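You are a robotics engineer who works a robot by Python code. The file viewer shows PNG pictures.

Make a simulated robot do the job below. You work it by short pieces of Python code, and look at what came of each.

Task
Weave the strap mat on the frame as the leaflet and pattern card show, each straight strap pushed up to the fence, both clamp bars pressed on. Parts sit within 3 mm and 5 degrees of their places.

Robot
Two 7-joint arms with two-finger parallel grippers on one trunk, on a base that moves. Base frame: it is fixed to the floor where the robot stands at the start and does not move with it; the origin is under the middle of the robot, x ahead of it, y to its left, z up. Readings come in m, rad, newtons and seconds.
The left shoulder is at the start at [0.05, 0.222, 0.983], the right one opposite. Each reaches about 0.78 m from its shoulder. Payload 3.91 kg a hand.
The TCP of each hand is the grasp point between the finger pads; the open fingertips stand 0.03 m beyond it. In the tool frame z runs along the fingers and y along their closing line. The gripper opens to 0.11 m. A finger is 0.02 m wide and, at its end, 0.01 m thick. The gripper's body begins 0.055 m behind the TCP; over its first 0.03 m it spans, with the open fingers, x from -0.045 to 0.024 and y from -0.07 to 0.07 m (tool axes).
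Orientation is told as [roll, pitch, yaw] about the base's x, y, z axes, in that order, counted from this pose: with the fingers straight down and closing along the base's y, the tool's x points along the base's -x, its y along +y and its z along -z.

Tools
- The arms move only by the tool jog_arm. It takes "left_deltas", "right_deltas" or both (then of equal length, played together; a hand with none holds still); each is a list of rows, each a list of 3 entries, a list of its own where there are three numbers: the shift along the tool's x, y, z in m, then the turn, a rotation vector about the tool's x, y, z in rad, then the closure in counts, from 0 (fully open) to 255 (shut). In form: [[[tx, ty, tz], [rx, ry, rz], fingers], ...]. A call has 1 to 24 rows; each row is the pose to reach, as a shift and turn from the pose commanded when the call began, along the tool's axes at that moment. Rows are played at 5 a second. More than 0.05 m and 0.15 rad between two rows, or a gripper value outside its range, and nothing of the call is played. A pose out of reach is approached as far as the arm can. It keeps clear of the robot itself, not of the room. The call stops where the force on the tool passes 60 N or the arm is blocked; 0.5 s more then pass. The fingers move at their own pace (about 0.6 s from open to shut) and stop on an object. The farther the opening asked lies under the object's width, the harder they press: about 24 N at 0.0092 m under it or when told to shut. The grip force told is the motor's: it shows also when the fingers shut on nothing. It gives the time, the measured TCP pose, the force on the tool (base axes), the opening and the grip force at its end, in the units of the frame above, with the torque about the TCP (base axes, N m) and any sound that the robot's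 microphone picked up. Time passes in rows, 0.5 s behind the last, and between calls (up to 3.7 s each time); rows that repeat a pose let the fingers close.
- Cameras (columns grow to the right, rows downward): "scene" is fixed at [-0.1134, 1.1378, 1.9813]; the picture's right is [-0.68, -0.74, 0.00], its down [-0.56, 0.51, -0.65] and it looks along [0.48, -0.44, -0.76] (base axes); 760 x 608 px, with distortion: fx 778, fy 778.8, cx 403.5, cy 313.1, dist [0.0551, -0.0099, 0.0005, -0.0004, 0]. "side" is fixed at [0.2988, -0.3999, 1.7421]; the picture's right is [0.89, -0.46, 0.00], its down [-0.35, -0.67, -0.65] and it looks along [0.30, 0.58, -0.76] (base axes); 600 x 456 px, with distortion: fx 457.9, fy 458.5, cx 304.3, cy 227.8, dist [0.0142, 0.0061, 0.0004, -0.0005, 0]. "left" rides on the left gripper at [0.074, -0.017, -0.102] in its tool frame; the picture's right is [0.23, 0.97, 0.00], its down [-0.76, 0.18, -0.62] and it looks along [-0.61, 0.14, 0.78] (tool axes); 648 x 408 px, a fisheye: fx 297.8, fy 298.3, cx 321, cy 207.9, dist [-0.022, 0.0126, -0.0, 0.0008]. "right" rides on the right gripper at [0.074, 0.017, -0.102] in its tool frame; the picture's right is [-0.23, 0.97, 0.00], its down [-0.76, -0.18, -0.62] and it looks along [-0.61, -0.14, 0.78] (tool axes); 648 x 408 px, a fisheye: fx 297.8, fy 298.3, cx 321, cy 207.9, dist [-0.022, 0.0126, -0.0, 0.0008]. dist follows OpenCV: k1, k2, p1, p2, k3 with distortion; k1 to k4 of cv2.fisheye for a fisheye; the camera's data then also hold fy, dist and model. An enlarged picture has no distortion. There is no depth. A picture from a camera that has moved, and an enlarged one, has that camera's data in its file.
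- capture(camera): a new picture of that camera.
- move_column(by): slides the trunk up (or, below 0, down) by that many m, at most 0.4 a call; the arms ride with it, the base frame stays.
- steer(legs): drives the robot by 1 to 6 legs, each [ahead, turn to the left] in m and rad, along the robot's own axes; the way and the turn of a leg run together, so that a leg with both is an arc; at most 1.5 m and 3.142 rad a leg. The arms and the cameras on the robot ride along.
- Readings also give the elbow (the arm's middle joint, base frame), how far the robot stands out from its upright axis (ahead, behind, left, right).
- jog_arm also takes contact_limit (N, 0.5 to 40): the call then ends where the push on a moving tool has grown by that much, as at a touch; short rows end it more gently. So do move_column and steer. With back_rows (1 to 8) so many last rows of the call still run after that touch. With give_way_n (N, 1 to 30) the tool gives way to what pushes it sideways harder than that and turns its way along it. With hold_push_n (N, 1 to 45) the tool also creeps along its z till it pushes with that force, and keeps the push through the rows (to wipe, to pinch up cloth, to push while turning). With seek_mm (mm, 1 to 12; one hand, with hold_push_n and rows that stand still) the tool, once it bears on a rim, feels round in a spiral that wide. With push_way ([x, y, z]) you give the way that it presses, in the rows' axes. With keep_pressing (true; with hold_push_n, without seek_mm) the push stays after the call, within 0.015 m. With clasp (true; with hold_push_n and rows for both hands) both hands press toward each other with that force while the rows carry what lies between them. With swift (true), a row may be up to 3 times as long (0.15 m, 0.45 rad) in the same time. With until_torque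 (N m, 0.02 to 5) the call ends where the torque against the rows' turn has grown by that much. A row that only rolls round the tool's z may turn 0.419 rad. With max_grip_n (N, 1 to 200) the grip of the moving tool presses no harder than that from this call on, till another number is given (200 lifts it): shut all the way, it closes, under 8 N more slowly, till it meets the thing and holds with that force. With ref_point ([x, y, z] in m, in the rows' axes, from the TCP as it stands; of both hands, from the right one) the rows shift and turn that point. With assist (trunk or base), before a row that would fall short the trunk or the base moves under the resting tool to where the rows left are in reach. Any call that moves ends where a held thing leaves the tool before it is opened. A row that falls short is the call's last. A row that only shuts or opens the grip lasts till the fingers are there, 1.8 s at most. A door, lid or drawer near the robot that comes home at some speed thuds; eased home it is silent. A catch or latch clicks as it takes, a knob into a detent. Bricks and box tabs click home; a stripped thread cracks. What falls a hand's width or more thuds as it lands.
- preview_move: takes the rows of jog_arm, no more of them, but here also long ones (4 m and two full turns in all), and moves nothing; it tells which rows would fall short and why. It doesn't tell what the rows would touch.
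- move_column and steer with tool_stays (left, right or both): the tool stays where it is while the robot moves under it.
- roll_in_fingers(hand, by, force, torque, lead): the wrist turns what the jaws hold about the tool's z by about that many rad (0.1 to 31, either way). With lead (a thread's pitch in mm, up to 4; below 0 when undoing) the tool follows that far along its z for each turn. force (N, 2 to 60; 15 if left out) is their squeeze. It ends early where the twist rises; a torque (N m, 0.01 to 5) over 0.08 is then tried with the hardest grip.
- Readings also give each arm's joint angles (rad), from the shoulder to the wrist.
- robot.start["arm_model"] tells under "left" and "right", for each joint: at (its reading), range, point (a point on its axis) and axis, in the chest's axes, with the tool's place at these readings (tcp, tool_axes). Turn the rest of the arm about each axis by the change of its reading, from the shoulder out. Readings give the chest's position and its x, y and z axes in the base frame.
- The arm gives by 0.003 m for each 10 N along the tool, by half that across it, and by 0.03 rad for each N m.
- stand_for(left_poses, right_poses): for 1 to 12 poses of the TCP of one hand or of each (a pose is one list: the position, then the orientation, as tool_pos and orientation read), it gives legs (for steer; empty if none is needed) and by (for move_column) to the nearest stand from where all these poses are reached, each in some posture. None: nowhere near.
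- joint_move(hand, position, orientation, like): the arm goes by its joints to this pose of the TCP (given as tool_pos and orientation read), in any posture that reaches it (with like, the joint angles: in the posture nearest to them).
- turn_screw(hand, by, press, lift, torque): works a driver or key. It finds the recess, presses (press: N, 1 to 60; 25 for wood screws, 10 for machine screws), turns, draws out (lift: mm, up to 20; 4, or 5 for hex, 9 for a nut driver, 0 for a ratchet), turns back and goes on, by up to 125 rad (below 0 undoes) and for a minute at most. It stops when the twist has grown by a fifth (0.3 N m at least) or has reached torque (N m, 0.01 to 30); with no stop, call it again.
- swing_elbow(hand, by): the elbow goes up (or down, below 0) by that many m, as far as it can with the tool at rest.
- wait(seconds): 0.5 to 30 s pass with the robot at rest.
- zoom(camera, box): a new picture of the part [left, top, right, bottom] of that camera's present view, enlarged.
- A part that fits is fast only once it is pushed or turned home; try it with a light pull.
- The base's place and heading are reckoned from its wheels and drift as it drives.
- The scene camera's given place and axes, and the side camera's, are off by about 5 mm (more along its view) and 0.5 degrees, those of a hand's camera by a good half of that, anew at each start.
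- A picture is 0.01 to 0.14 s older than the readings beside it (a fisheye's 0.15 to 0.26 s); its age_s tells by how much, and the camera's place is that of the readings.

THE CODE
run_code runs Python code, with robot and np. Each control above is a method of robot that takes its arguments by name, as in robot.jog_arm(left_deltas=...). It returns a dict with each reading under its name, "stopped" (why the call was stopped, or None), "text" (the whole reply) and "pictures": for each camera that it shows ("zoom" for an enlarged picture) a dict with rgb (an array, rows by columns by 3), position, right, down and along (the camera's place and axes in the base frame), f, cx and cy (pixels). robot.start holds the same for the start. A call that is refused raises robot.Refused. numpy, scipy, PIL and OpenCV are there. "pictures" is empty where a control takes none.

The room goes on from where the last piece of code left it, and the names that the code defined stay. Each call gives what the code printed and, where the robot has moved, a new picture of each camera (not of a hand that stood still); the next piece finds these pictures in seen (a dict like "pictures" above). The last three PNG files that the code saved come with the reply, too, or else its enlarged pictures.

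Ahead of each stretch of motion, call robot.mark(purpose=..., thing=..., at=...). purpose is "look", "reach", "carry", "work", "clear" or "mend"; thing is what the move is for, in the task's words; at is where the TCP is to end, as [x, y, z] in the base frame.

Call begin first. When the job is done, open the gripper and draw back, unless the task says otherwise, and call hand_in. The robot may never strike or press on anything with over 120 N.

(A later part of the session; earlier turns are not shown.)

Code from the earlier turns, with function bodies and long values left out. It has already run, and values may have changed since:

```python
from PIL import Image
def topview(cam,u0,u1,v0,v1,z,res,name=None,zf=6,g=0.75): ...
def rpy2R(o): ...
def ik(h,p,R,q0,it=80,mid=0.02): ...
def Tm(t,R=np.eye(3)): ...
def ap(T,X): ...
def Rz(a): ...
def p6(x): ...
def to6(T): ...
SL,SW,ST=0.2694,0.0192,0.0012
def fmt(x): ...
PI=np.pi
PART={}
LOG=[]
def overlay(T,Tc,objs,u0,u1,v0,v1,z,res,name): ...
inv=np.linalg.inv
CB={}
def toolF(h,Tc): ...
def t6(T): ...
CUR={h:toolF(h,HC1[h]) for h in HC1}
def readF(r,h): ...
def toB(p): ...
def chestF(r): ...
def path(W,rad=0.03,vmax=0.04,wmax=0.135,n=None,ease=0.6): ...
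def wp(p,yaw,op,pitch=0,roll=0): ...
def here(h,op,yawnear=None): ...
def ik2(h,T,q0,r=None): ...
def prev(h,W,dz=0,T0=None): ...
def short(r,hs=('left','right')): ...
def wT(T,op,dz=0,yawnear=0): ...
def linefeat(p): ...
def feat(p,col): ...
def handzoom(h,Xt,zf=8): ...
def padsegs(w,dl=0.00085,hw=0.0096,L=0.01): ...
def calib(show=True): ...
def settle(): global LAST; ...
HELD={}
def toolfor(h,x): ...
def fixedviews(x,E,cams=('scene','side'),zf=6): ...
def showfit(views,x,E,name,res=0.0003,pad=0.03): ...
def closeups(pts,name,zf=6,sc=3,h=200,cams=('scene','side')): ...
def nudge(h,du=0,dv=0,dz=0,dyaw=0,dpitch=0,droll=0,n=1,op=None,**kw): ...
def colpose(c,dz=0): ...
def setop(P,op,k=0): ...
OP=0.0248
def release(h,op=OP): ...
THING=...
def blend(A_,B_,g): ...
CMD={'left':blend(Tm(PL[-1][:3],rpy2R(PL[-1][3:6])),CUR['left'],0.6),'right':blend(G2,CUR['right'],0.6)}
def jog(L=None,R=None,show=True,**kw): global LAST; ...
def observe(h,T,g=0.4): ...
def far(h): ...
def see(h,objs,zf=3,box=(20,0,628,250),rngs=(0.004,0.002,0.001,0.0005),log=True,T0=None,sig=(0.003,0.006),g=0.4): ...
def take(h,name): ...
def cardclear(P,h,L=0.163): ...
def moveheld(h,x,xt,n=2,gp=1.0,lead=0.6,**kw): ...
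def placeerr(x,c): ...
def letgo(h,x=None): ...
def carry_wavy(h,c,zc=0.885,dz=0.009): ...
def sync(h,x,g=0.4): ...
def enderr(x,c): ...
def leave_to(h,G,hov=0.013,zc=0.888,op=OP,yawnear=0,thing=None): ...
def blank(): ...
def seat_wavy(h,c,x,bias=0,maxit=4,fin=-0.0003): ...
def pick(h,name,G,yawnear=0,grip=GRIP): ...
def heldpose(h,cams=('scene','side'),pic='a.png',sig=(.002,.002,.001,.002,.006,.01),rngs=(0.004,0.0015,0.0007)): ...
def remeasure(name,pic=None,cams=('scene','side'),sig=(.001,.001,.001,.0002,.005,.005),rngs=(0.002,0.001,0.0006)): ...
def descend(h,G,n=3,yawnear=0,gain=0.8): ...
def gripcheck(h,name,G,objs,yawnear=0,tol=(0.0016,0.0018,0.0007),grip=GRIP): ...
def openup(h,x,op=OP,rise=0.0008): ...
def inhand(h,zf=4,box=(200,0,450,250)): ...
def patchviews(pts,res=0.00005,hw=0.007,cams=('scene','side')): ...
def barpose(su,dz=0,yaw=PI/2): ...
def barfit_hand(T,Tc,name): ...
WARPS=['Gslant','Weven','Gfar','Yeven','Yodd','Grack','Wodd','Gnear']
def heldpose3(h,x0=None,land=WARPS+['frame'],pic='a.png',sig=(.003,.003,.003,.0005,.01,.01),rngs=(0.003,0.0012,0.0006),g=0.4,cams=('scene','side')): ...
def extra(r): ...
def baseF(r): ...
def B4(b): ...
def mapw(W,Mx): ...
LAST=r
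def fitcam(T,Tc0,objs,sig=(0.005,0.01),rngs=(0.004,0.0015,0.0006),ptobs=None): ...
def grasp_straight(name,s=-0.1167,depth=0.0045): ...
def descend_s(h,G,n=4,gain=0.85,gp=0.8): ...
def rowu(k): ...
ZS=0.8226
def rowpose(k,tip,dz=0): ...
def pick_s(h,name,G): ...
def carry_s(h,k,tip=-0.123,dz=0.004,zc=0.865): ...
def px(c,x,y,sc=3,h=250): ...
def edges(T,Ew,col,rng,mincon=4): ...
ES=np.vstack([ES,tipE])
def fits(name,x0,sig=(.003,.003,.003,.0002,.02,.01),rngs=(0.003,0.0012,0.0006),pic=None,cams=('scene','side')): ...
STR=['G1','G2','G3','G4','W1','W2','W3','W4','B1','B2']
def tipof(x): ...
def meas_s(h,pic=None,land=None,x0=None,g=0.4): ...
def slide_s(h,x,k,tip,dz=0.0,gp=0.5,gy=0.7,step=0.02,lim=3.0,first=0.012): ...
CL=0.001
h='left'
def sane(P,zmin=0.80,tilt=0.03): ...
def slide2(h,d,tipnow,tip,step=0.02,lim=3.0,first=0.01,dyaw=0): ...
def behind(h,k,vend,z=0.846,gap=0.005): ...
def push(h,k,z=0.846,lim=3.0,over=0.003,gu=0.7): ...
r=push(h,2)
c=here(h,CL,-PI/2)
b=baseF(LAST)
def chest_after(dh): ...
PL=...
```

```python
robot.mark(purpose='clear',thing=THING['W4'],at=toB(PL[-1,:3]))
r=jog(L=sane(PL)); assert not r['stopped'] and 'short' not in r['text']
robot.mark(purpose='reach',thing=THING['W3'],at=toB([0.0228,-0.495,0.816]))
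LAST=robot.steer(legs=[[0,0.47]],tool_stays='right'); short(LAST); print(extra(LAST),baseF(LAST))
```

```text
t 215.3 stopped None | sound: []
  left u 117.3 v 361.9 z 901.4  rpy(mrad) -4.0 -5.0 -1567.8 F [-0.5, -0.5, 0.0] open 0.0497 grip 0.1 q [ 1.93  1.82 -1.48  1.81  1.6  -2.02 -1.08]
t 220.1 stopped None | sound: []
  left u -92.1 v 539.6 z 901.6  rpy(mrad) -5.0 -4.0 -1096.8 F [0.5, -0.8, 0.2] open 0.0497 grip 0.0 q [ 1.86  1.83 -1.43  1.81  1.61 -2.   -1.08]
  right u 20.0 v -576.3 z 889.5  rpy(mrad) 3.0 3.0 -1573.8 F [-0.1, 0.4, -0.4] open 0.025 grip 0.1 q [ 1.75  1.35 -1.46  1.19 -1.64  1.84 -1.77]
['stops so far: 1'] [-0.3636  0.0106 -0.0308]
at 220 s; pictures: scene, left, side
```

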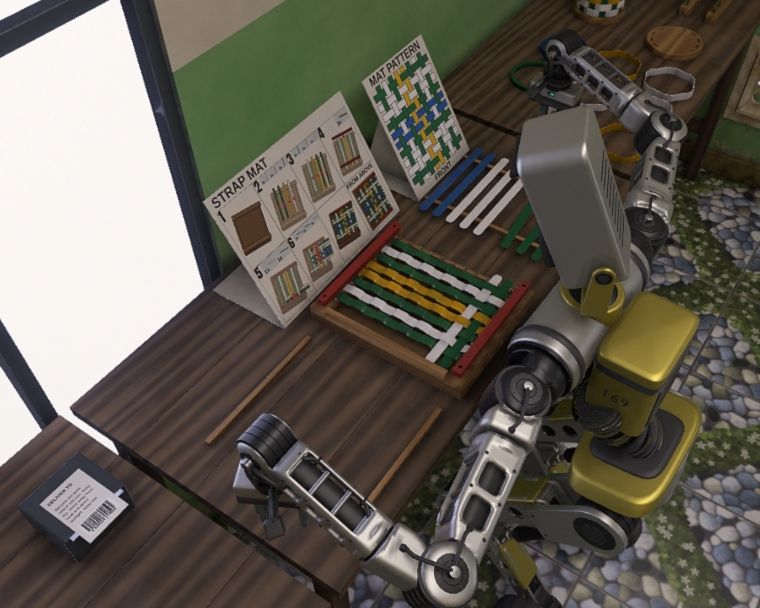

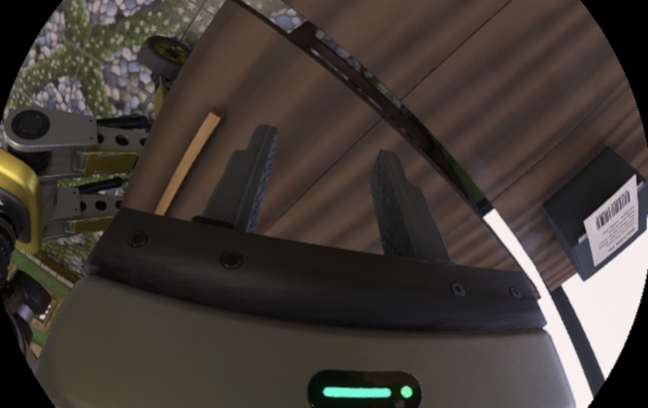

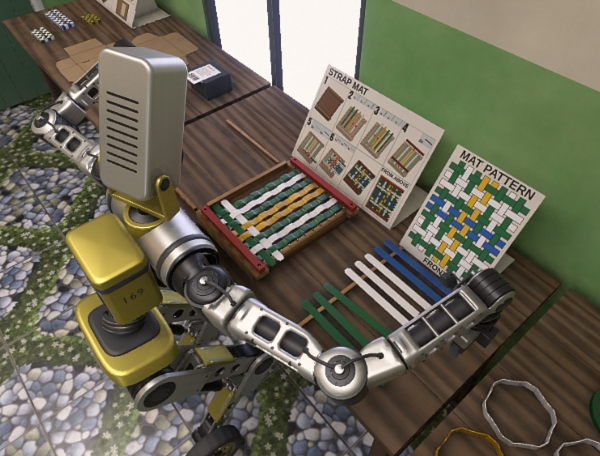

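```python
STAND=3; CB[3]=CB[2].copy(); h='right'
for hh in ('left','right'): CUR[hh]=readF(LAST,hh); CMD[hh]=CUR[hh].copy()
RACK=['G3','G2','G1','W3','W2','W1','B2','B1']
T,Tc=see(h,RACK+['planks'],g=1.0,rngs=(0.008,0.004,0.002,0.001,0.0005),sig=(0.006,0.012))
overlay(T,Tc,[PART[n] for n in RACK],-0.15,0.2,-0.62,-0.42,0.7903,0.0004,'b.png')
calib(); short(LAST,[h])
for n in ('G4','W4'): PART[n]['x']=fits(n,PART[n]['x'],sig=(.001,.001,.0005,.0002,.003,.003))
for n in RACK: xx=fits(n,PART[n]['x'],sig=(.001,.001,.0002,.0002,.0005,.005))
_=topview('side',-0.18,0.18,-0.16,0.16,0.8215,0.0004,'a.png')
```

```text
right seen u 22.9 v -572.5 z 889.3  rpy(mrad) 3.7 2.6 -1570.3 sd [0.04 0.07 0.07 0.45 0.13 0.17] G3 59/71 G2 54/68 G1 53/63 W3 59/59 W2 55/55 W1 51/51 B2 45/49 B1 44/45 planks 43/86
   vs CMD [ 2.9  3.8 -0.1 -0.4 -0.7  3.5]
{'left': array([  68.2896,  -17.9307, -100.6235]), 'right': array([  78.7237,   20.3429, -105.4825])} pad 0.7807316105850052 9.687281870834214 CB [-2.5556 -0.4155  6.9372  2.4156 -3.2179  8.2897  4.7431 -2.7602  8.4171 -1.364  -3.2745 10.6218  3.2965]
t 220.1 stopped None | sound: []
  right u 22.9 v -572.8 z 889.5  rpy(mrad) 3.0 3.0 -1568.6 F [-0.1, 0.4, -0.4] open 0.025 grip 0.1 q [ 1.75  1.35 -1.46  1.19 -1.64  1.84 -1.77]
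G4 u -120.9 v 0.9 z 821.7  rpy(mrad) 0.0 1.7 1573.1 [(66, 66, 10, 0.11), (77, 82, 20, 0.08)] tip [-121.2  135.6  821.5]
W4 u -94.6 v 0.7 z 821.9  rpy(mrad) 0.0 0.8 1565.7 [(76, 77, 10, 0.03), (78, 79, 20, 0.07)] tip [-93.9 135.4 821.7]
G3 u -121.1 v -378.5 z 791.1  rpy(mrad) 0.0 5.1 1568.0 [(21, 21, 10, 0.06), (59, 59, 20, 0.02)] tip [-120.7 -243.8  790.5]
G2 u -85.0 v -378.6 z 790.5  rpy(mrad) 0.0 -0.1 1569.0 [(43, 43, 10, 0.04), (45, 45, 10, 0.03)] tip [ -84.8 -243.9  790.5]
G1 u -35.8 v -375.6 z 790.1  rpy(mrad) 0.0 -2.9 1666.7 [(69, 69, 10, 0.05), (49, 49, 10, 0.02)] tip [ -48.7 -241.5  790.5]
W3 u 22.9 v -378.5 z 790.3  rpy(mrad) -0.0 0.0 1570.5 [(92, 92, 10, 0.06), (50, 50, 10, 0.02)] tip [  22.9 -243.8  790.3]
W2 u 58.7 v -378.6 z 790.4  rpy(mrad) -0.0 -0.0 1569.9 [(80, 81, 10, 0.05), (49, 49, 10, 0.01)] tip [  58.8 -243.9  790.4]
W1 u 94.6 v -378.5 z 790.4  rpy(mrad) -0.0 0.7 1570.1 [(76, 79, 20, 0.03), (51, 51, 10, 0.02)] tip [  94.7 -243.8  790.3]
B2 u 130.6 v -378.6 z 790.3  rpy(mrad) 0.0 -0.2 1570.6 [(71, 71, 20, 0.02), (51, 51, 10, 0.02)] tip [ 130.6 -243.9  790.3]
B1 u 166.4 v -378.7 z 790.3  rpy(mrad) 0.0 -0.0 1570.3 [(71, 71, 20, 0.01), (47, 47, 10, 0.01)] tip [ 166.4 -244.   790.3]
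at 220 s; pictures: b.png, a.png
```

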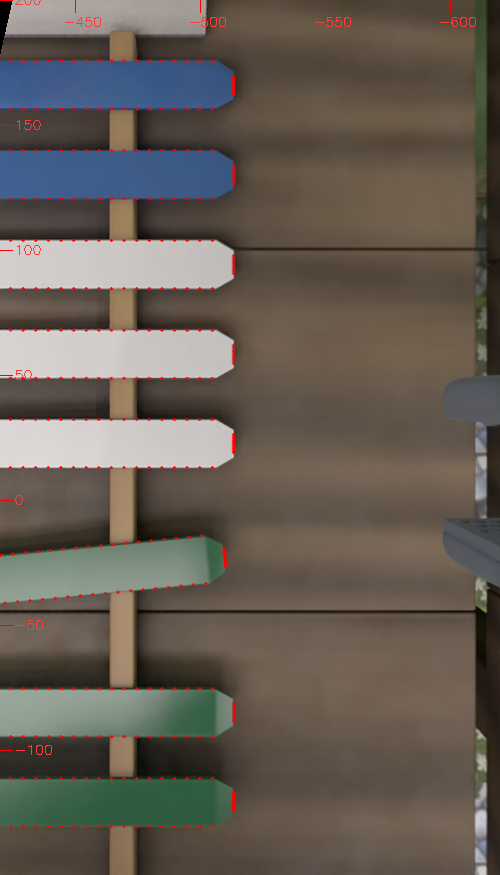

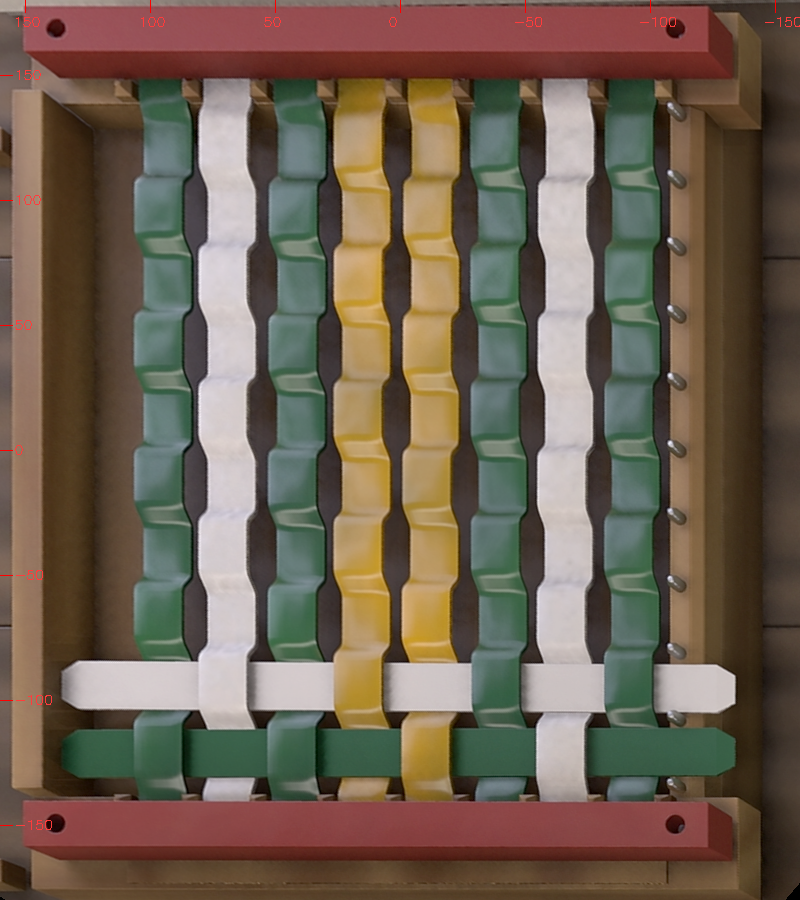

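```python
CUR[h]=toolF(h,Tc); CMD[h]=CUR[h].copy()
def lands(): return [n for n in RACK]+['planks']
def hover_s(name,P):
    G=grasp_straight(name); robot.mark(purpose='reach',thing=THING[name],at=toB(G[:3,3]))
    r=jog(R=sane(P)); assert not r['stopped'] and 'short' not in r['text']; settle()
    T,Tc=see('right',lands(),g=0.4); print('   want',fmt(t6(G)))
    x=PART[name]['x']; overlay(T,Tc,[PART[n] for n in RACK],x[0]-0.05,x[0]+0.05,-0.56,-0.36,0.7903,0.00025,'a.png'); return G
G=grasp_straight('W3'); c=here(h,OP,-PI/2)
P=path([c,wT(G,OP,0.04,-PI/2)+[0,-0.012,0,0,0,0,0],wT(G,OP,0.013,-PI/2)],rad=0.02,vmax=0.035); print(len(P))
G=hover_s('W3',P)
```

```text
5
t 221.5 stopped None | sound: []
  right u 23.9 v -494.8 z 826.6  rpy(mrad) 1.0 3.0 -1570.6 F [-0.3, 0.6, -0.6] open 0.025 grip 0.0 q [ 1.6   1.42 -1.5   1.54 -1.57  1.67 -1.47]
right seen u 24.4 v -496.2 z 827.3  rpy(mrad) 2.6 4.0 -1569.8 sd [0.03 0.05 0.03 0.25 0.12 0.15] G3 52/78 G2 84/84 G1 76/81 W3 75/75 W2 70/70 W1 68/69 B2 59/67 B1 37/63 planks 25/67
   vs CMD [ 1.6 -1.  -1.5  4.  -2.6  1.6]
   want u 22.7 v -495.2 z 815.8  rpy(mrad) 0.0 0.0 -1571.4
at 222 s; pictures: scene, right, side, a.png
```

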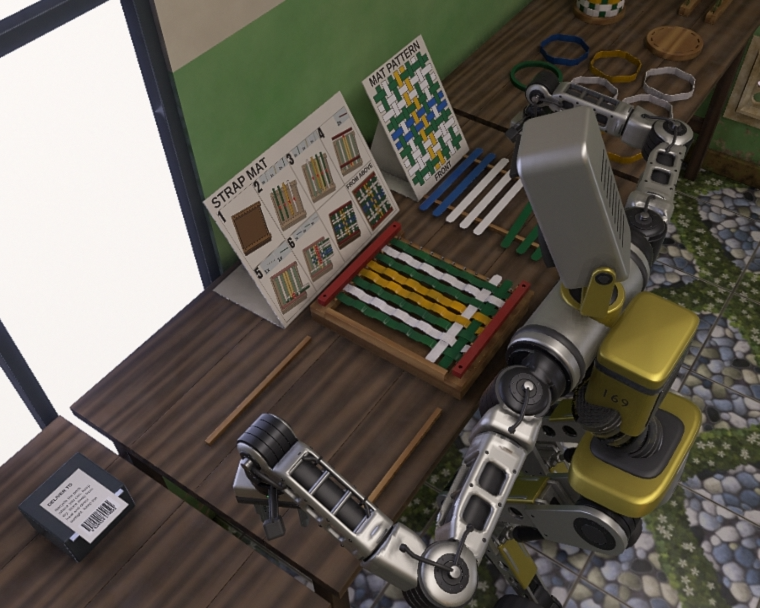

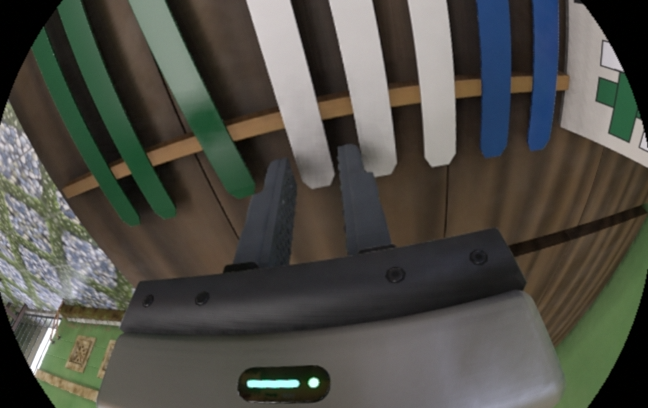

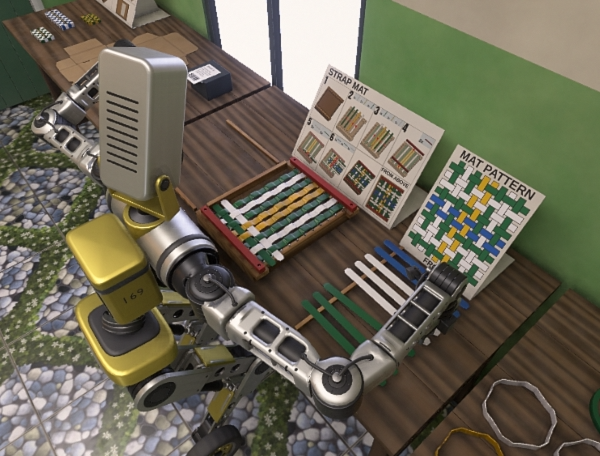

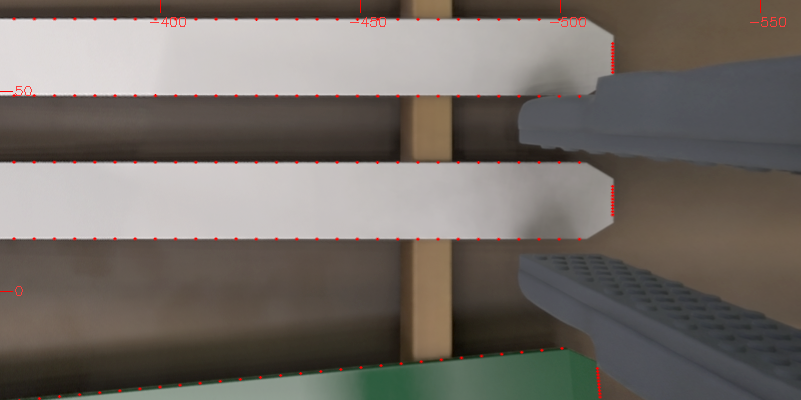

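```python
def pick_carry(name,k,G,tip=-0.123,dz=0.004):
    h='right'; pick_s(h,name,G); RACK.remove(name)
    P=sane(carry_s(h,k,tip,dz)); t=prev(h,P); assert t.startswith('every'),t
    assert cardclear(P,h,0.135)>0.012
    robot.mark(purpose='carry',thing=THING[name],at=toB(toolfor(h,rowpose(k,0.1025))[:3,3]))
    r=jog(R=P); assert not r['stopped'] and 'short' not in r['text']; settle()
    return meas_s(h,'a.png',lands())
x=pick_carry('W3',3,G)
```

```text
t 223.8 stopped None | sound: []
  right u 20.8 v -494.6 z 817.4  rpy(mrad) -6.0 0.0 -1568.6 F [-1.0, -0.1, -0.7] open 0.0183 grip 10.6 q [ 1.58  1.42 -1.51  1.55 -1.57  1.65 -1.47]
W3 in hand u 116.8 v -0.2 z 25.6  rpy(mrad) -1.6 0.8 -3141.0
t 225.6 stopped None | sound: []
  right u -67.1 v -372.3 z 854.1  rpy(mrad) -6.0 -2.0 -1568.6 F [0.8, 0.3, -0.1] open 0.0183 grip 10.3 q [ 1.61  1.59 -1.39  2.18 -1.44  1.76 -1.  ]
right seen u -67.2 v -373.6 z 854.3  rpy(mrad) -4.0 -1.7 -1569.5 sd [0.05 0.05 0.03 0.21 0.16 0.21] G3 76/76 G2 49/51 G1 96/100 W2 65/102 W1 62/121 B2 67/111 B1 51/97 planks 3/20
   vs CMD [ 0.   1.   2.2 -2.5  5.5  0.7]
W3 u -68.8 v -257.3 z 827.9  rpy(mrad) -0.3 -5.7 1582.2 [(92, 92, 10, 0.1), (43, 45, 10, 0.02), (67, 67, 10, 0.04)] tip [ -70.3 -122.6  828.7] grip [ -67.4 -374.   827.3]
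   in hand u 116.3 v -1.3 z 26.2  rpy(mrad) 4.3 -7.4 3131.5
at 226 s; pictures: scene, right, side, a.png
```

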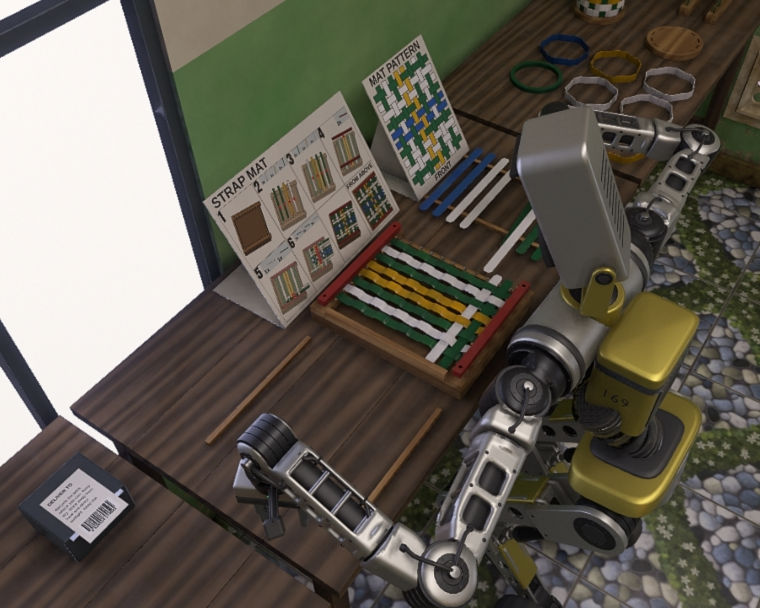

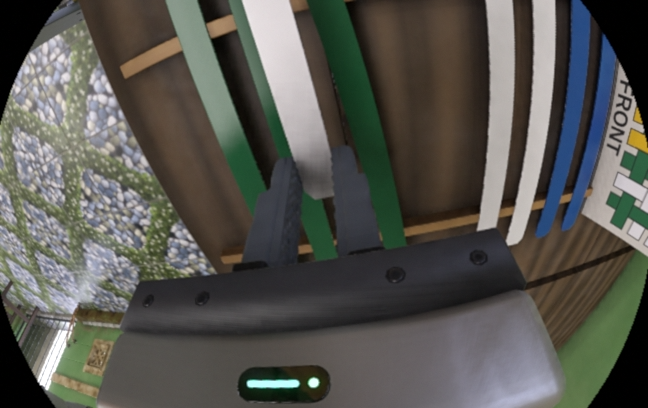

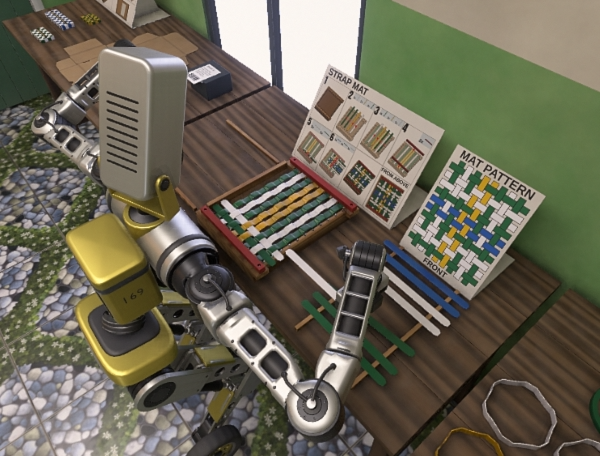

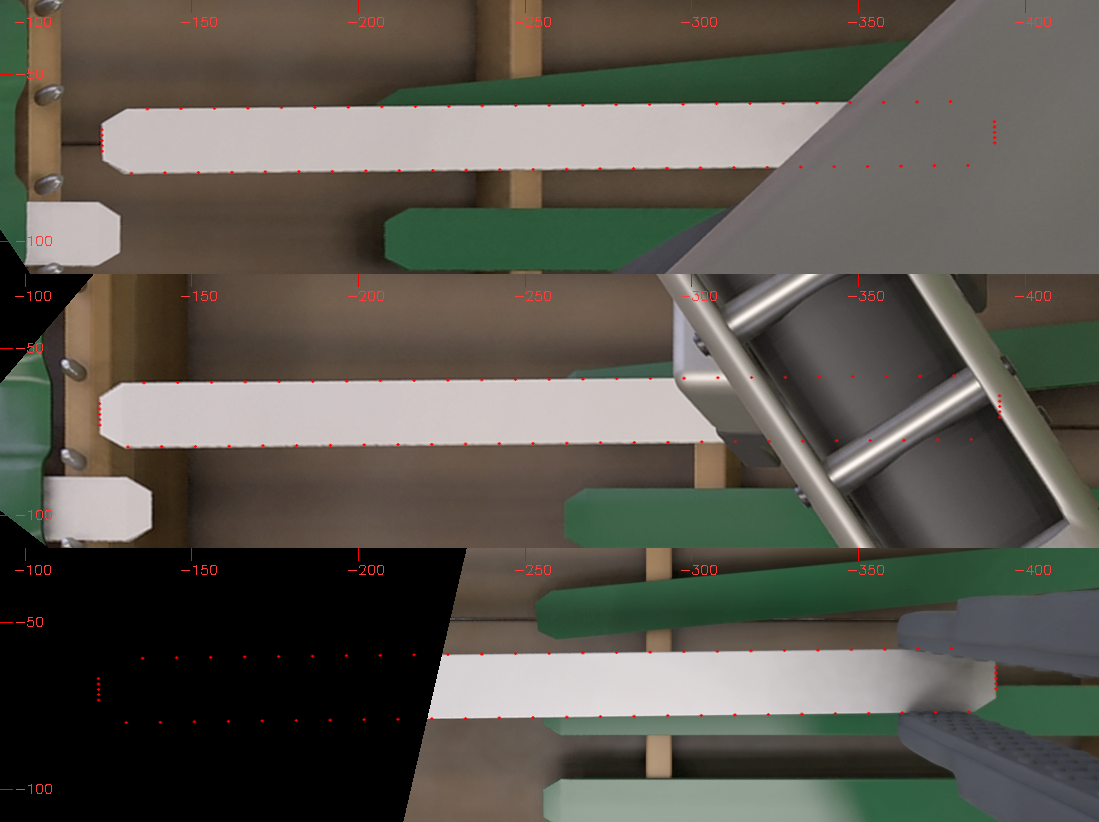

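```python
def enter(k,x,gy=0.8,gp=0.7,dz=0.0002,tip=-0.1095):
    h='right'; xt=rowpose(k,tip,dz); xt[5]=x[5]+gy*(xt[5]-x[5]); assert abs(x[0]-xt[0])<0.006 and abs(x[2]-xt[2])<0.01
    moveheld(h,x,xt,n=3,gp=gp,lead=0.75); settle()
    return meas_s(h,'a.png',lands())
x=enter(3,x)
```

```text
t 227.1 stopped None | sound: []
  right u -67.9 v -360.2 z 848.9  rpy(mrad) -4.0 -1.0 -1581.6 F [-0.1, -0.1, 0.4] open 0.0183 grip 10.0 q [ 1.6   1.57 -1.39  2.21 -1.45  1.74 -0.94]
right seen u -66.8 v -361.1 z 848.7  rpy(mrad) -4.6 -2.7 -1578.4 sd [0.05 0.05 0.04 0.24 0.17 0.21] G3 69/69 G2 50/52 G1 85/91 W2 59/96 W1 41/115 B2 78/119 B1 50/98 planks 5/21
   vs CMD [ 0.2 -0.1  0.4  1.4  4.   0.7]
W3 u -67.3 v -244.8 z 822.4  rpy(mrad) -19.8 -5.4 1572.8 [(100, 100, 10, 0.04), (45, 46, 10, 0.04), (67, 67, 10, 0.02)] tip [ -67.5 -110.1  823.1] grip [ -67.  -361.5  821.7]
   in hand u 116.3 v -1.2 z 26.0  rpy(mrad) 24.5 -8.1 3132.0
at 228 s; pictures: scene, right, side, a.png
```

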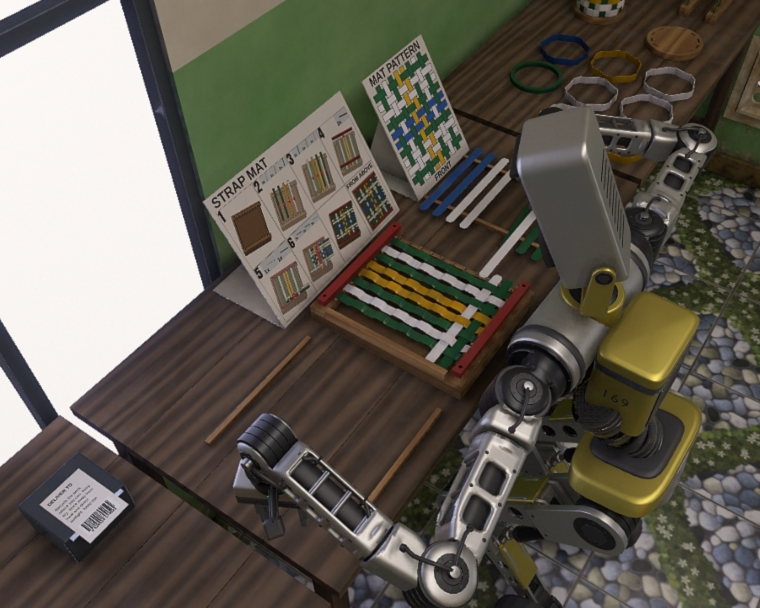

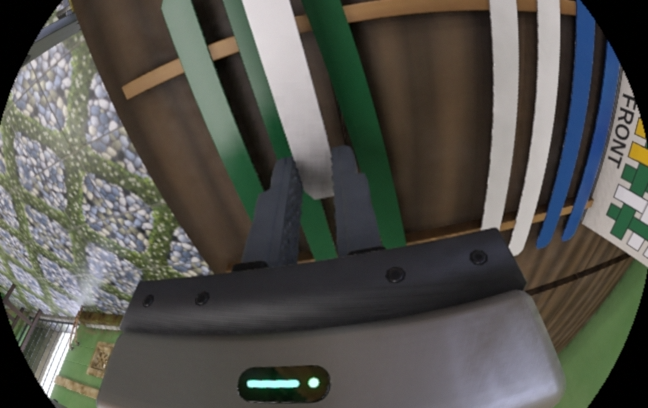

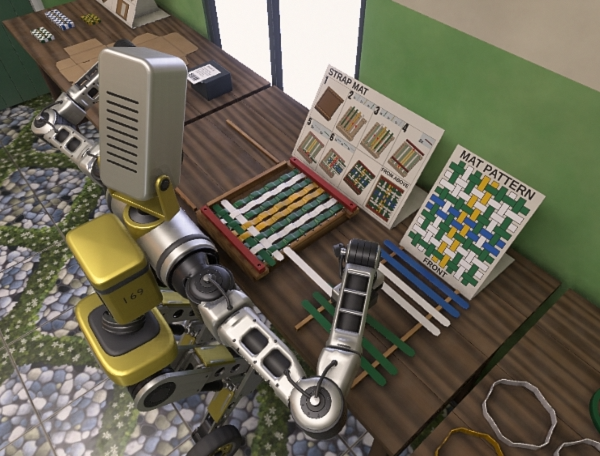

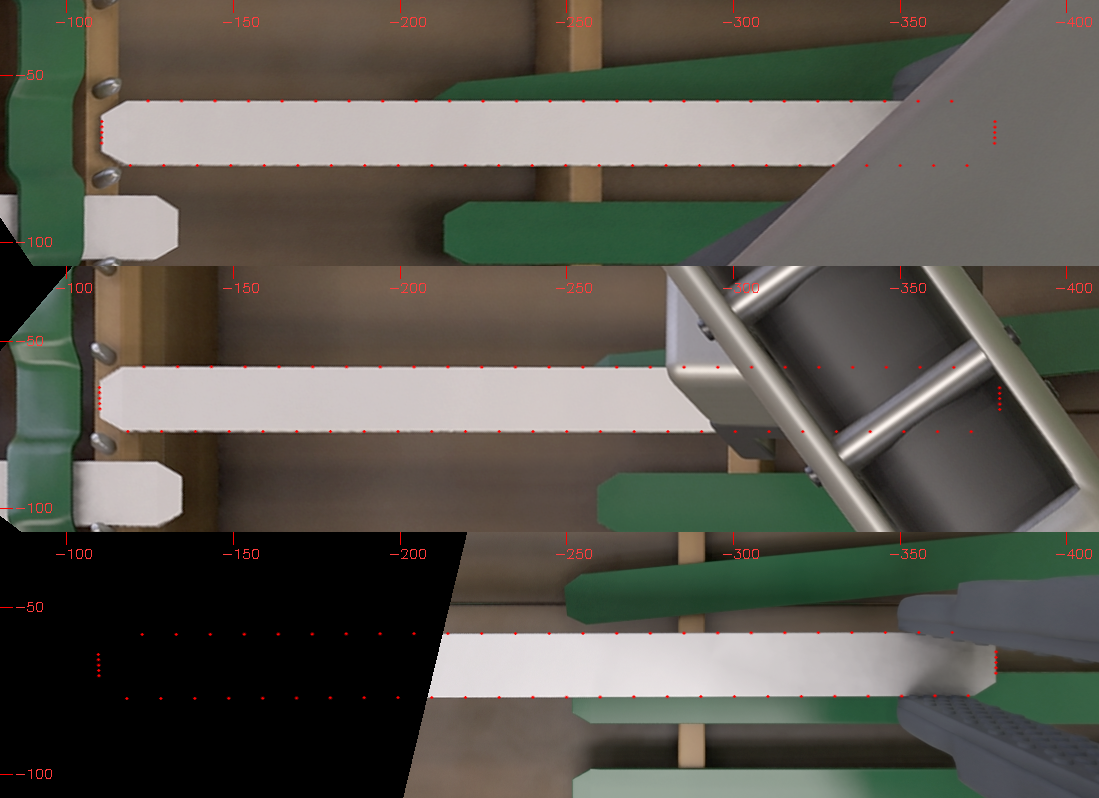

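```python
def rowview(k,cams=('scene','side')):
    ims=[topview(c,rowu(k)-0.045,rowu(k)+0.03,-0.19,0.16,0.8218,0.0003)[0] for c in cams]; Image.fromarray(np.vstack(ims)).save('b.png')
def slide_in(k,x,dz=0.0,gp=0.7,gy=0.5):
    h='right'; assert abs(tipof(x)[0]-rowu(k))<0.0018 and abs(tipof(x)[2]-ZS)<0.0016
    r=slide_s(h,x,k,0.1025,dz=dz,gp=gp,gy=gy); settle(); rowview(k)
    T,Tc=see(h,WARPS+['barR','barL','planks']+[n for n in STR if n not in RACK and n!=HELD[h][0]],g=0.6)
    xp=to6(CUR[h]@HELD[h][1]); print('pred',fmt(xp),'end',np.round(ap(p6(xp),[-SL/2,0,0])*1e3,1)); short(LAST,[h])
    overlay(T,Tc,[dict(x=xp,E=ES)],rowu(k)-0.04,rowu(k)+0.04,-0.2,0.0,0.8222,0.0002,'a.png'); return xp
xp=slide_in(3,x)
```

```text
t 236.5 stopped None | sound: []
  right u -68.5 v -147.7 z 848.7  rpy(mrad) 1.0 -8.0 -1579.6 F [0.3, -0.2, 0.0] open 0.0182 grip 10.2 q [ 1.7   0.86 -1.48  2.34 -1.38  1.66 -0.1 ]
right seen u -67.9 v -150.8 z 848.3  rpy(mrad) 6.6 -5.8 -1579.1 sd [0.08 0.07 0.05 0.58 0.29 0.23] Gslant 0/0 Weven 0/0 Gfar 0/0 Yeven 0/0 Yodd 14/25 Grack 0/5 Wodd 65/70 Gnear 56/68 barR 43/43 barL 6/9 planks 18/33 G4 13/37 W4 37/47
   vs CMD [-0.7 -2.5 -0.7  1.5 -8.8  0.8]
pred u -68.0 v -34.6 z 821.6  rpy(mrad) -31.0 -2.2 1572.2 end [ -67.9 -169.3  821.3]
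t 237.1 stopped None | sound: []
  right u -68.6 v -148.0 z 848.6  rpy(mrad) 1.0 -8.0 -1579.6 F [-0.2, 0.8, -0.3] open 0.0182 grip 10.6 q [ 1.7   0.86 -1.48  2.34 -1.38  1.66 -0.1 ]
at 237 s; pictures: scene, right, side, b.png, a.png
```

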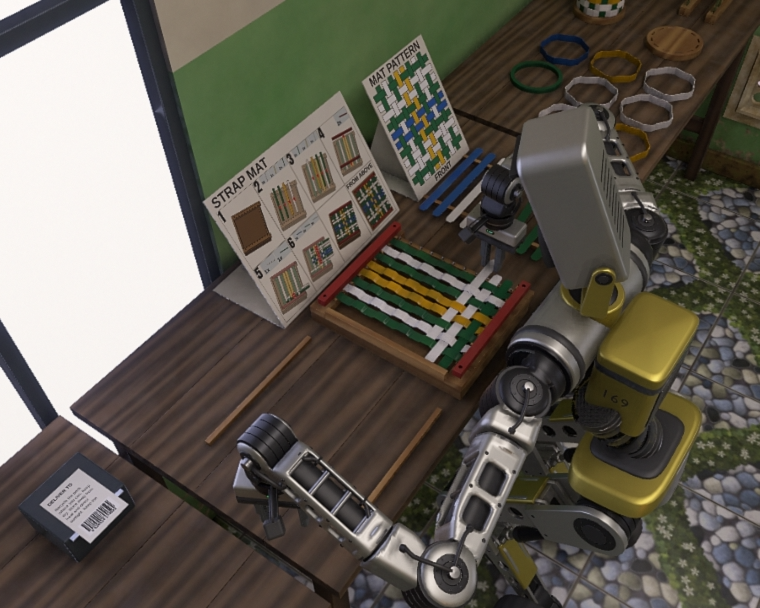

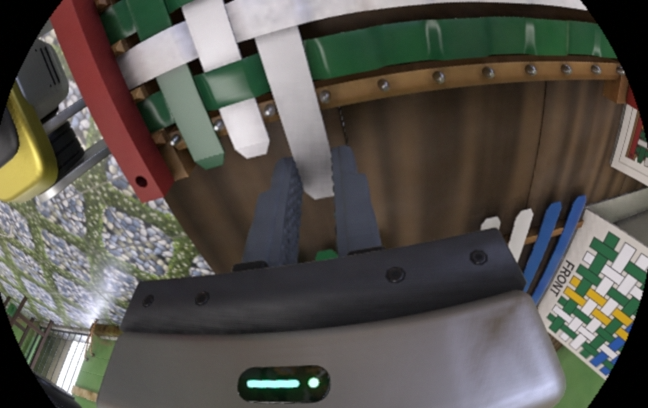

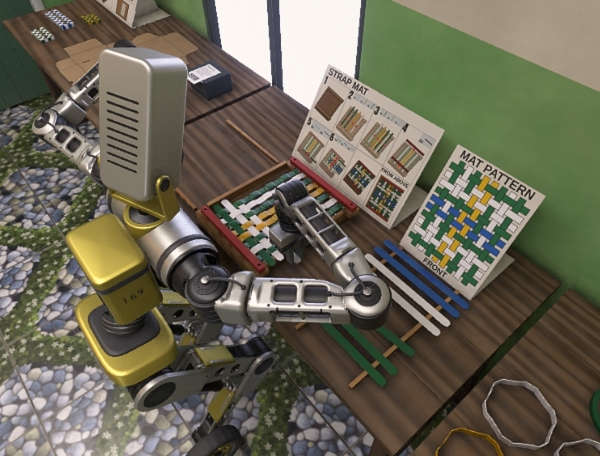

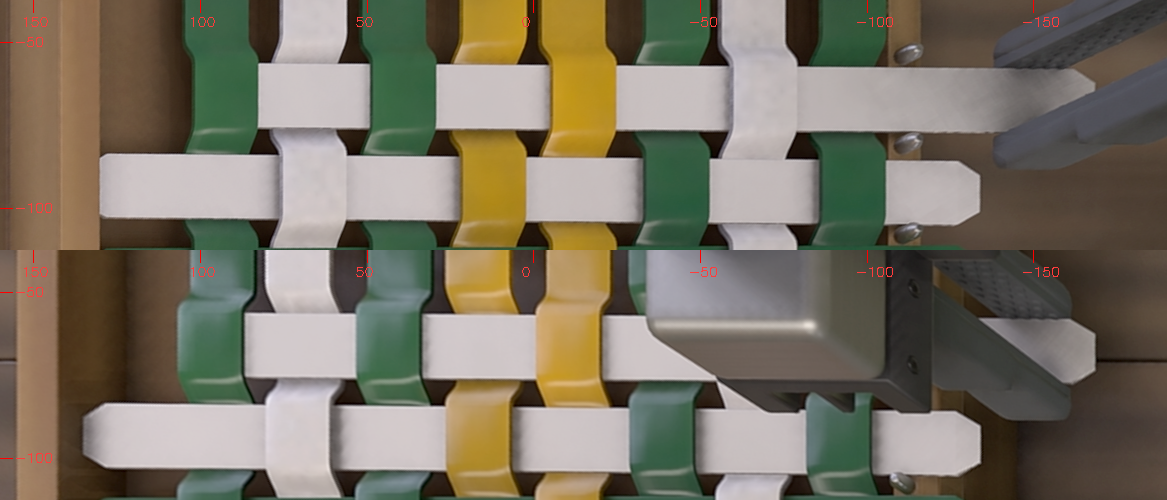

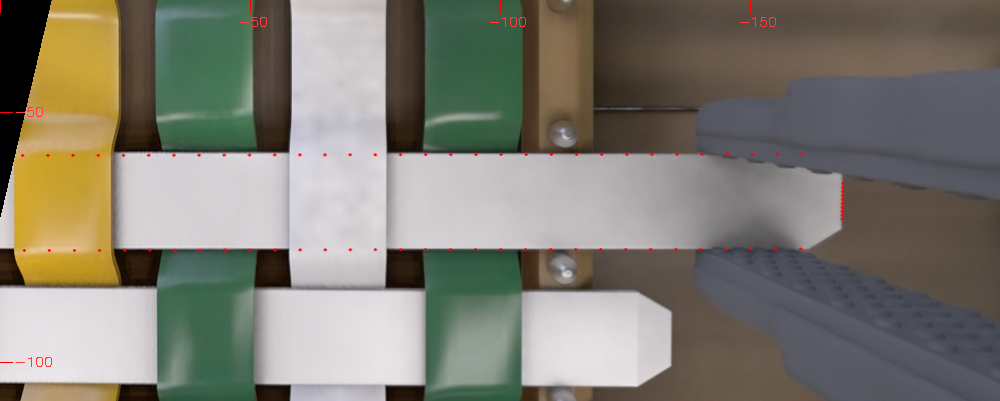

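```python
def finish(k,vend):
    h='right'; name=HELD[h][0]; r=behind(h,k,vend,z=0.8455); assert np.linalg.norm(r[h+'_contact_force'])<2.5
    r=push(h,k,z=0.8455); rowview(k)
    PART[name]['x']=rowpose(k,0.1354,-0.0008); PART[name]['x']=fits(name,PART[name]['x'],sig=(.001,.002,.0003,.0002,.001,.004)); return r
def next_hover(name):
    h='right'; far(h); G=grasp_straight(name); c=here(h,CL,-PI/2); hv_=wT(G,OP,0.013,-PI/2); ab=hv_.copy(); ab[2]+=0.016; ab[:2]+=0.012*(c[:2]-ab[:2])/np.linalg.norm(c[:2]-ab[:2])
    P=path([c,c+[0,-0.04,0.004,0,0,0,0],ab,hv_],rad=[0.025,0.012],vmax=0.045); P[:1,6]=CL; P[1:,6]=OP
    t=prev(h,P); assert t.startswith('every'),t
    return hover_s(name,P)
r=finish(3,-0.1685)
```

```text
!! stopped in row 10 (right hand): the force on the tool changed by as much as was asked; the commanded pose now lies on the row's line, as far along as the tool got ["right joints allow a turn about the tool's z of: [3.142, -2.967]", 'stops so far: 1', "stopped in row 10 (right hand): the force on the tool changed by as much as was asked; the commanded pose now lies on the row's line, as far along as the tool got"]
t 241.7 stopped stopped in row 10 (right hand): the force on the tool changed by as much as was asked; the commanded pose now lies on the row's line, as far along as the tool got | sound: []
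  right u -66.5 v -141.0 z 846.7  rpy(mrad) 1.0 -8.0 -1579.6 F [0.6, -0.2, 0.8] open 0.0002 grip 17.6 q [ 1.68  0.84 -1.47  2.33 -1.39  1.66 -0.08]
W3 u -66.9 v 0.6 z 821.7  rpy(mrad) 0.0 -0.1 1564.7 [(65, 66, 0, 0.05), (36, 37, 10, 0.03)] tip [-66.1 135.3 821.7]
at 242 s; pictures: scene, right, side, b.png
```

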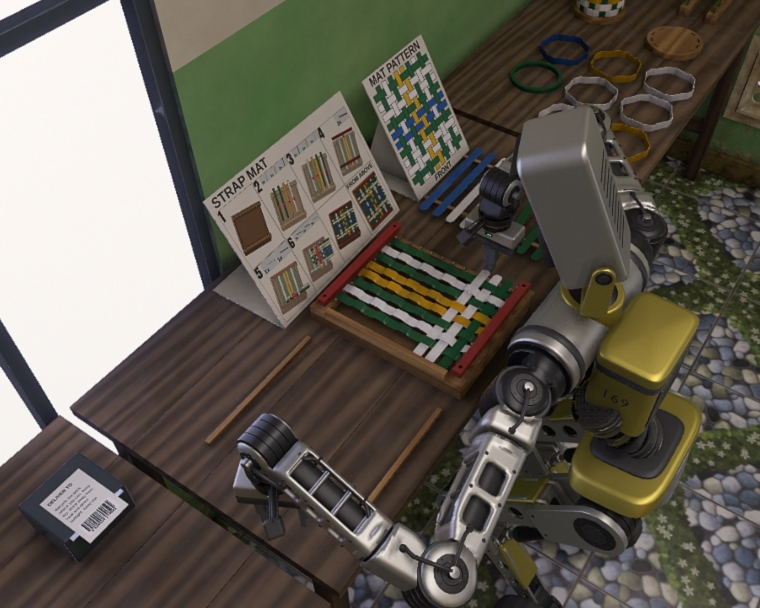

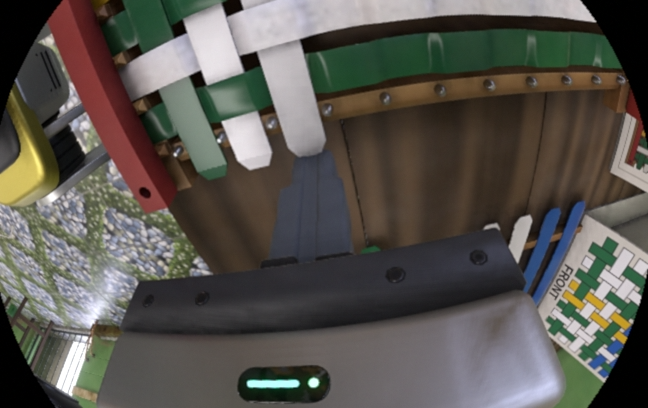

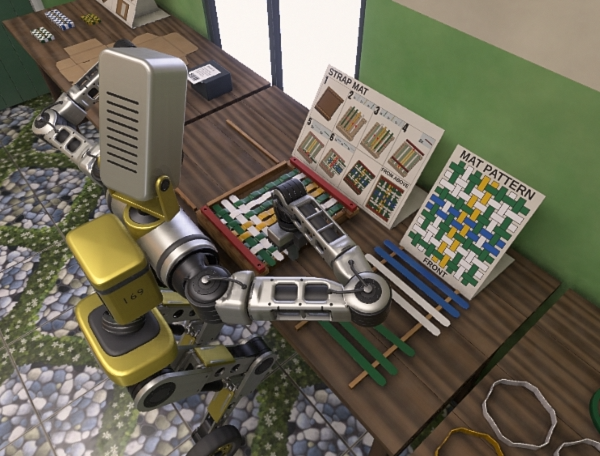

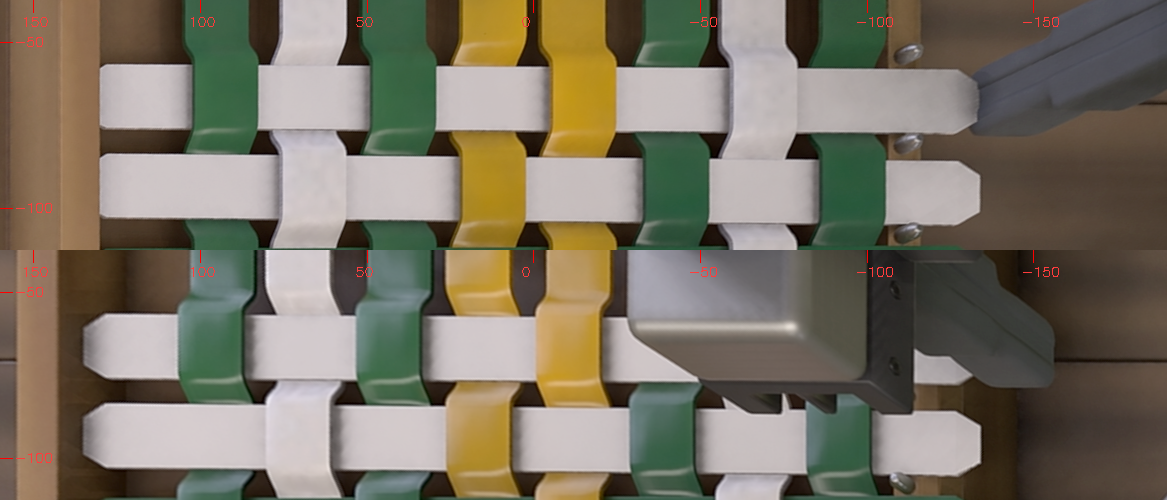

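```python
def push(h,k,z=0.846,lim=3.0,over=0.006,gu=0.7):
    c=here(h,CL,-PI/2); e=c.copy(); e[0]+=gu*(rowu(k)-c[0]); e[1]=0.1355-SL-0.0096+over; e[2]=z
    robot.mark(purpose='work',thing='straight strap up to the fence',at=toB(e[:3]-[0,over,0]))
    a=c.copy(); a[0]=e[0]; a[1]=c[1]+0.004; n=max(2,int(np.ceil((e[1]-0.0105-a[1])/0.015)))
    vs=np.r_[np.linspace(a[1],e[1]-0.0105,n+1)[1:],e[1]-0.0105+0.0015*np.arange(1,8)]
    rows=[c,a]+[np.r_[e[0],v,e[2:]] for v in vs]
    r=jog(**{h[0].upper():sane(rows)},contact_limit=lim); return r
G=next_hover('G3')
```

```text
t 244.0 stopped None | sound: []
  right u -121.8 v -495.8 z 827.1  rpy(mrad) 1.0 -2.0 -1570.6 F [0.5, 0.9, 0.0] open 0.0248 grip 0.0 q [ 1.63  1.91 -1.5   2.01 -1.54  1.69 -1.5 ]
right seen u -121.7 v -496.3 z 828.4  rpy(mrad) -0.9 -6.8 -1572.9 sd [0.04 0.07 0.1  0.43 0.31 0.21] G3 71/75 G2 72/73 G1 60/67 W2 41/57 W1 30/36 B2 15/23 B1 4/4 planks 56/62
   vs CMD [-0.9 -1.  -0.4 -6.8  0.9 -2. ]
   want u -120.8 v -495.3 z 815.8  rpy(mrad) 0.0 0.0 -1570.8
at 245 s; pictures: scene, right, side, a.png
```

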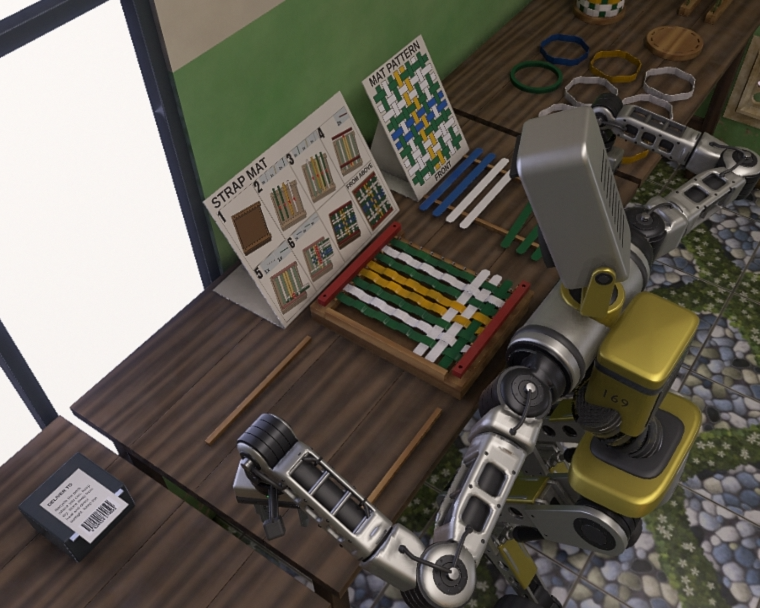

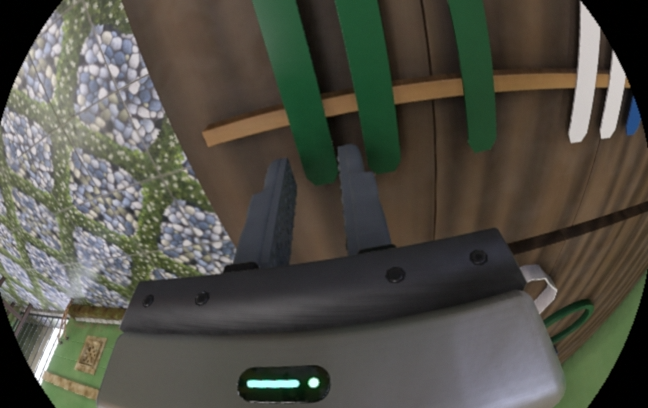

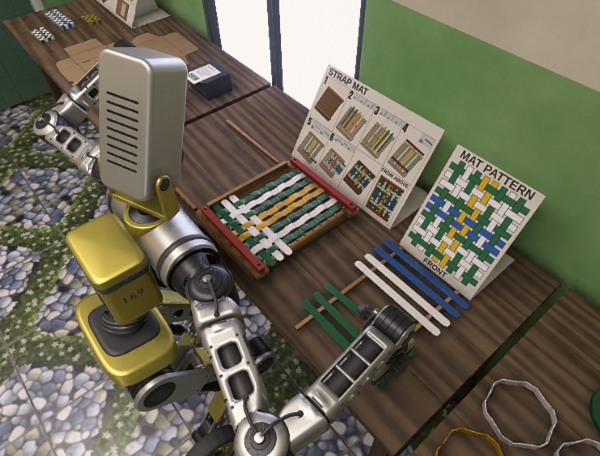

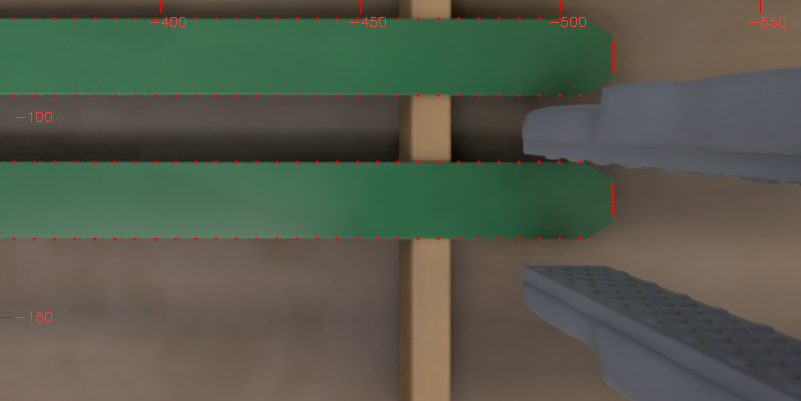

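```python
x=pick_carry('G3',4,G)
```

```text
t 246.1 stopped None | sound: []
  right u -122.5 v -494.8 z 816.2  rpy(mrad) -3.0 5.0 -1572.6 F [0.1, -0.7, 0.2] open 0.0184 grip 10.8 q [ 1.61  1.91 -1.53  2.01 -1.54  1.66 -1.5 ]
G3 in hand u 116.9 v 0.1 z 25.3  rpy(mrad) 0.6 -1.4 3140.8
t 248.0 stopped None | sound: []
  right u -41.9 v -375.6 z 852.8  rpy(mrad) -3.0 3.0 -1572.6 F [-1.0, -0.4, -0.7] open 0.0184 grip 10.7 q [ 1.59  1.52 -1.38  2.09 -1.46  1.75 -1.01]
right seen u -41.8 v -375.7 z 852.1  rpy(mrad) -3.2 2.7 -1572.7 sd [0.05 0.07 0.05 0.26 0.22 0.2 ] G2 56/76 G1 18/22 W2 90/102 W1 63/106 B2 72/112 B1 56/106 planks 6/17
   vs CMD [-1.2 -1.1  0.   4.1  2.6 -1.1]
G3 u -41.5 v -259.4 z 826.2  rpy(mrad) -0.0 -2.0 1567.5 [(79, 82, 10, 0.04), (43, 43, 10, 0.03), (53, 53, 10, 0.12)] tip [ -41.  -124.7  826.5] grip [ -41.9 -376.1  826. ]
   in hand u 116.2 v 0.2 z 26.3  rpy(mrad) 3.2 0.7 -3140.2
at 248 s; pictures: scene, right, side, a.png
```

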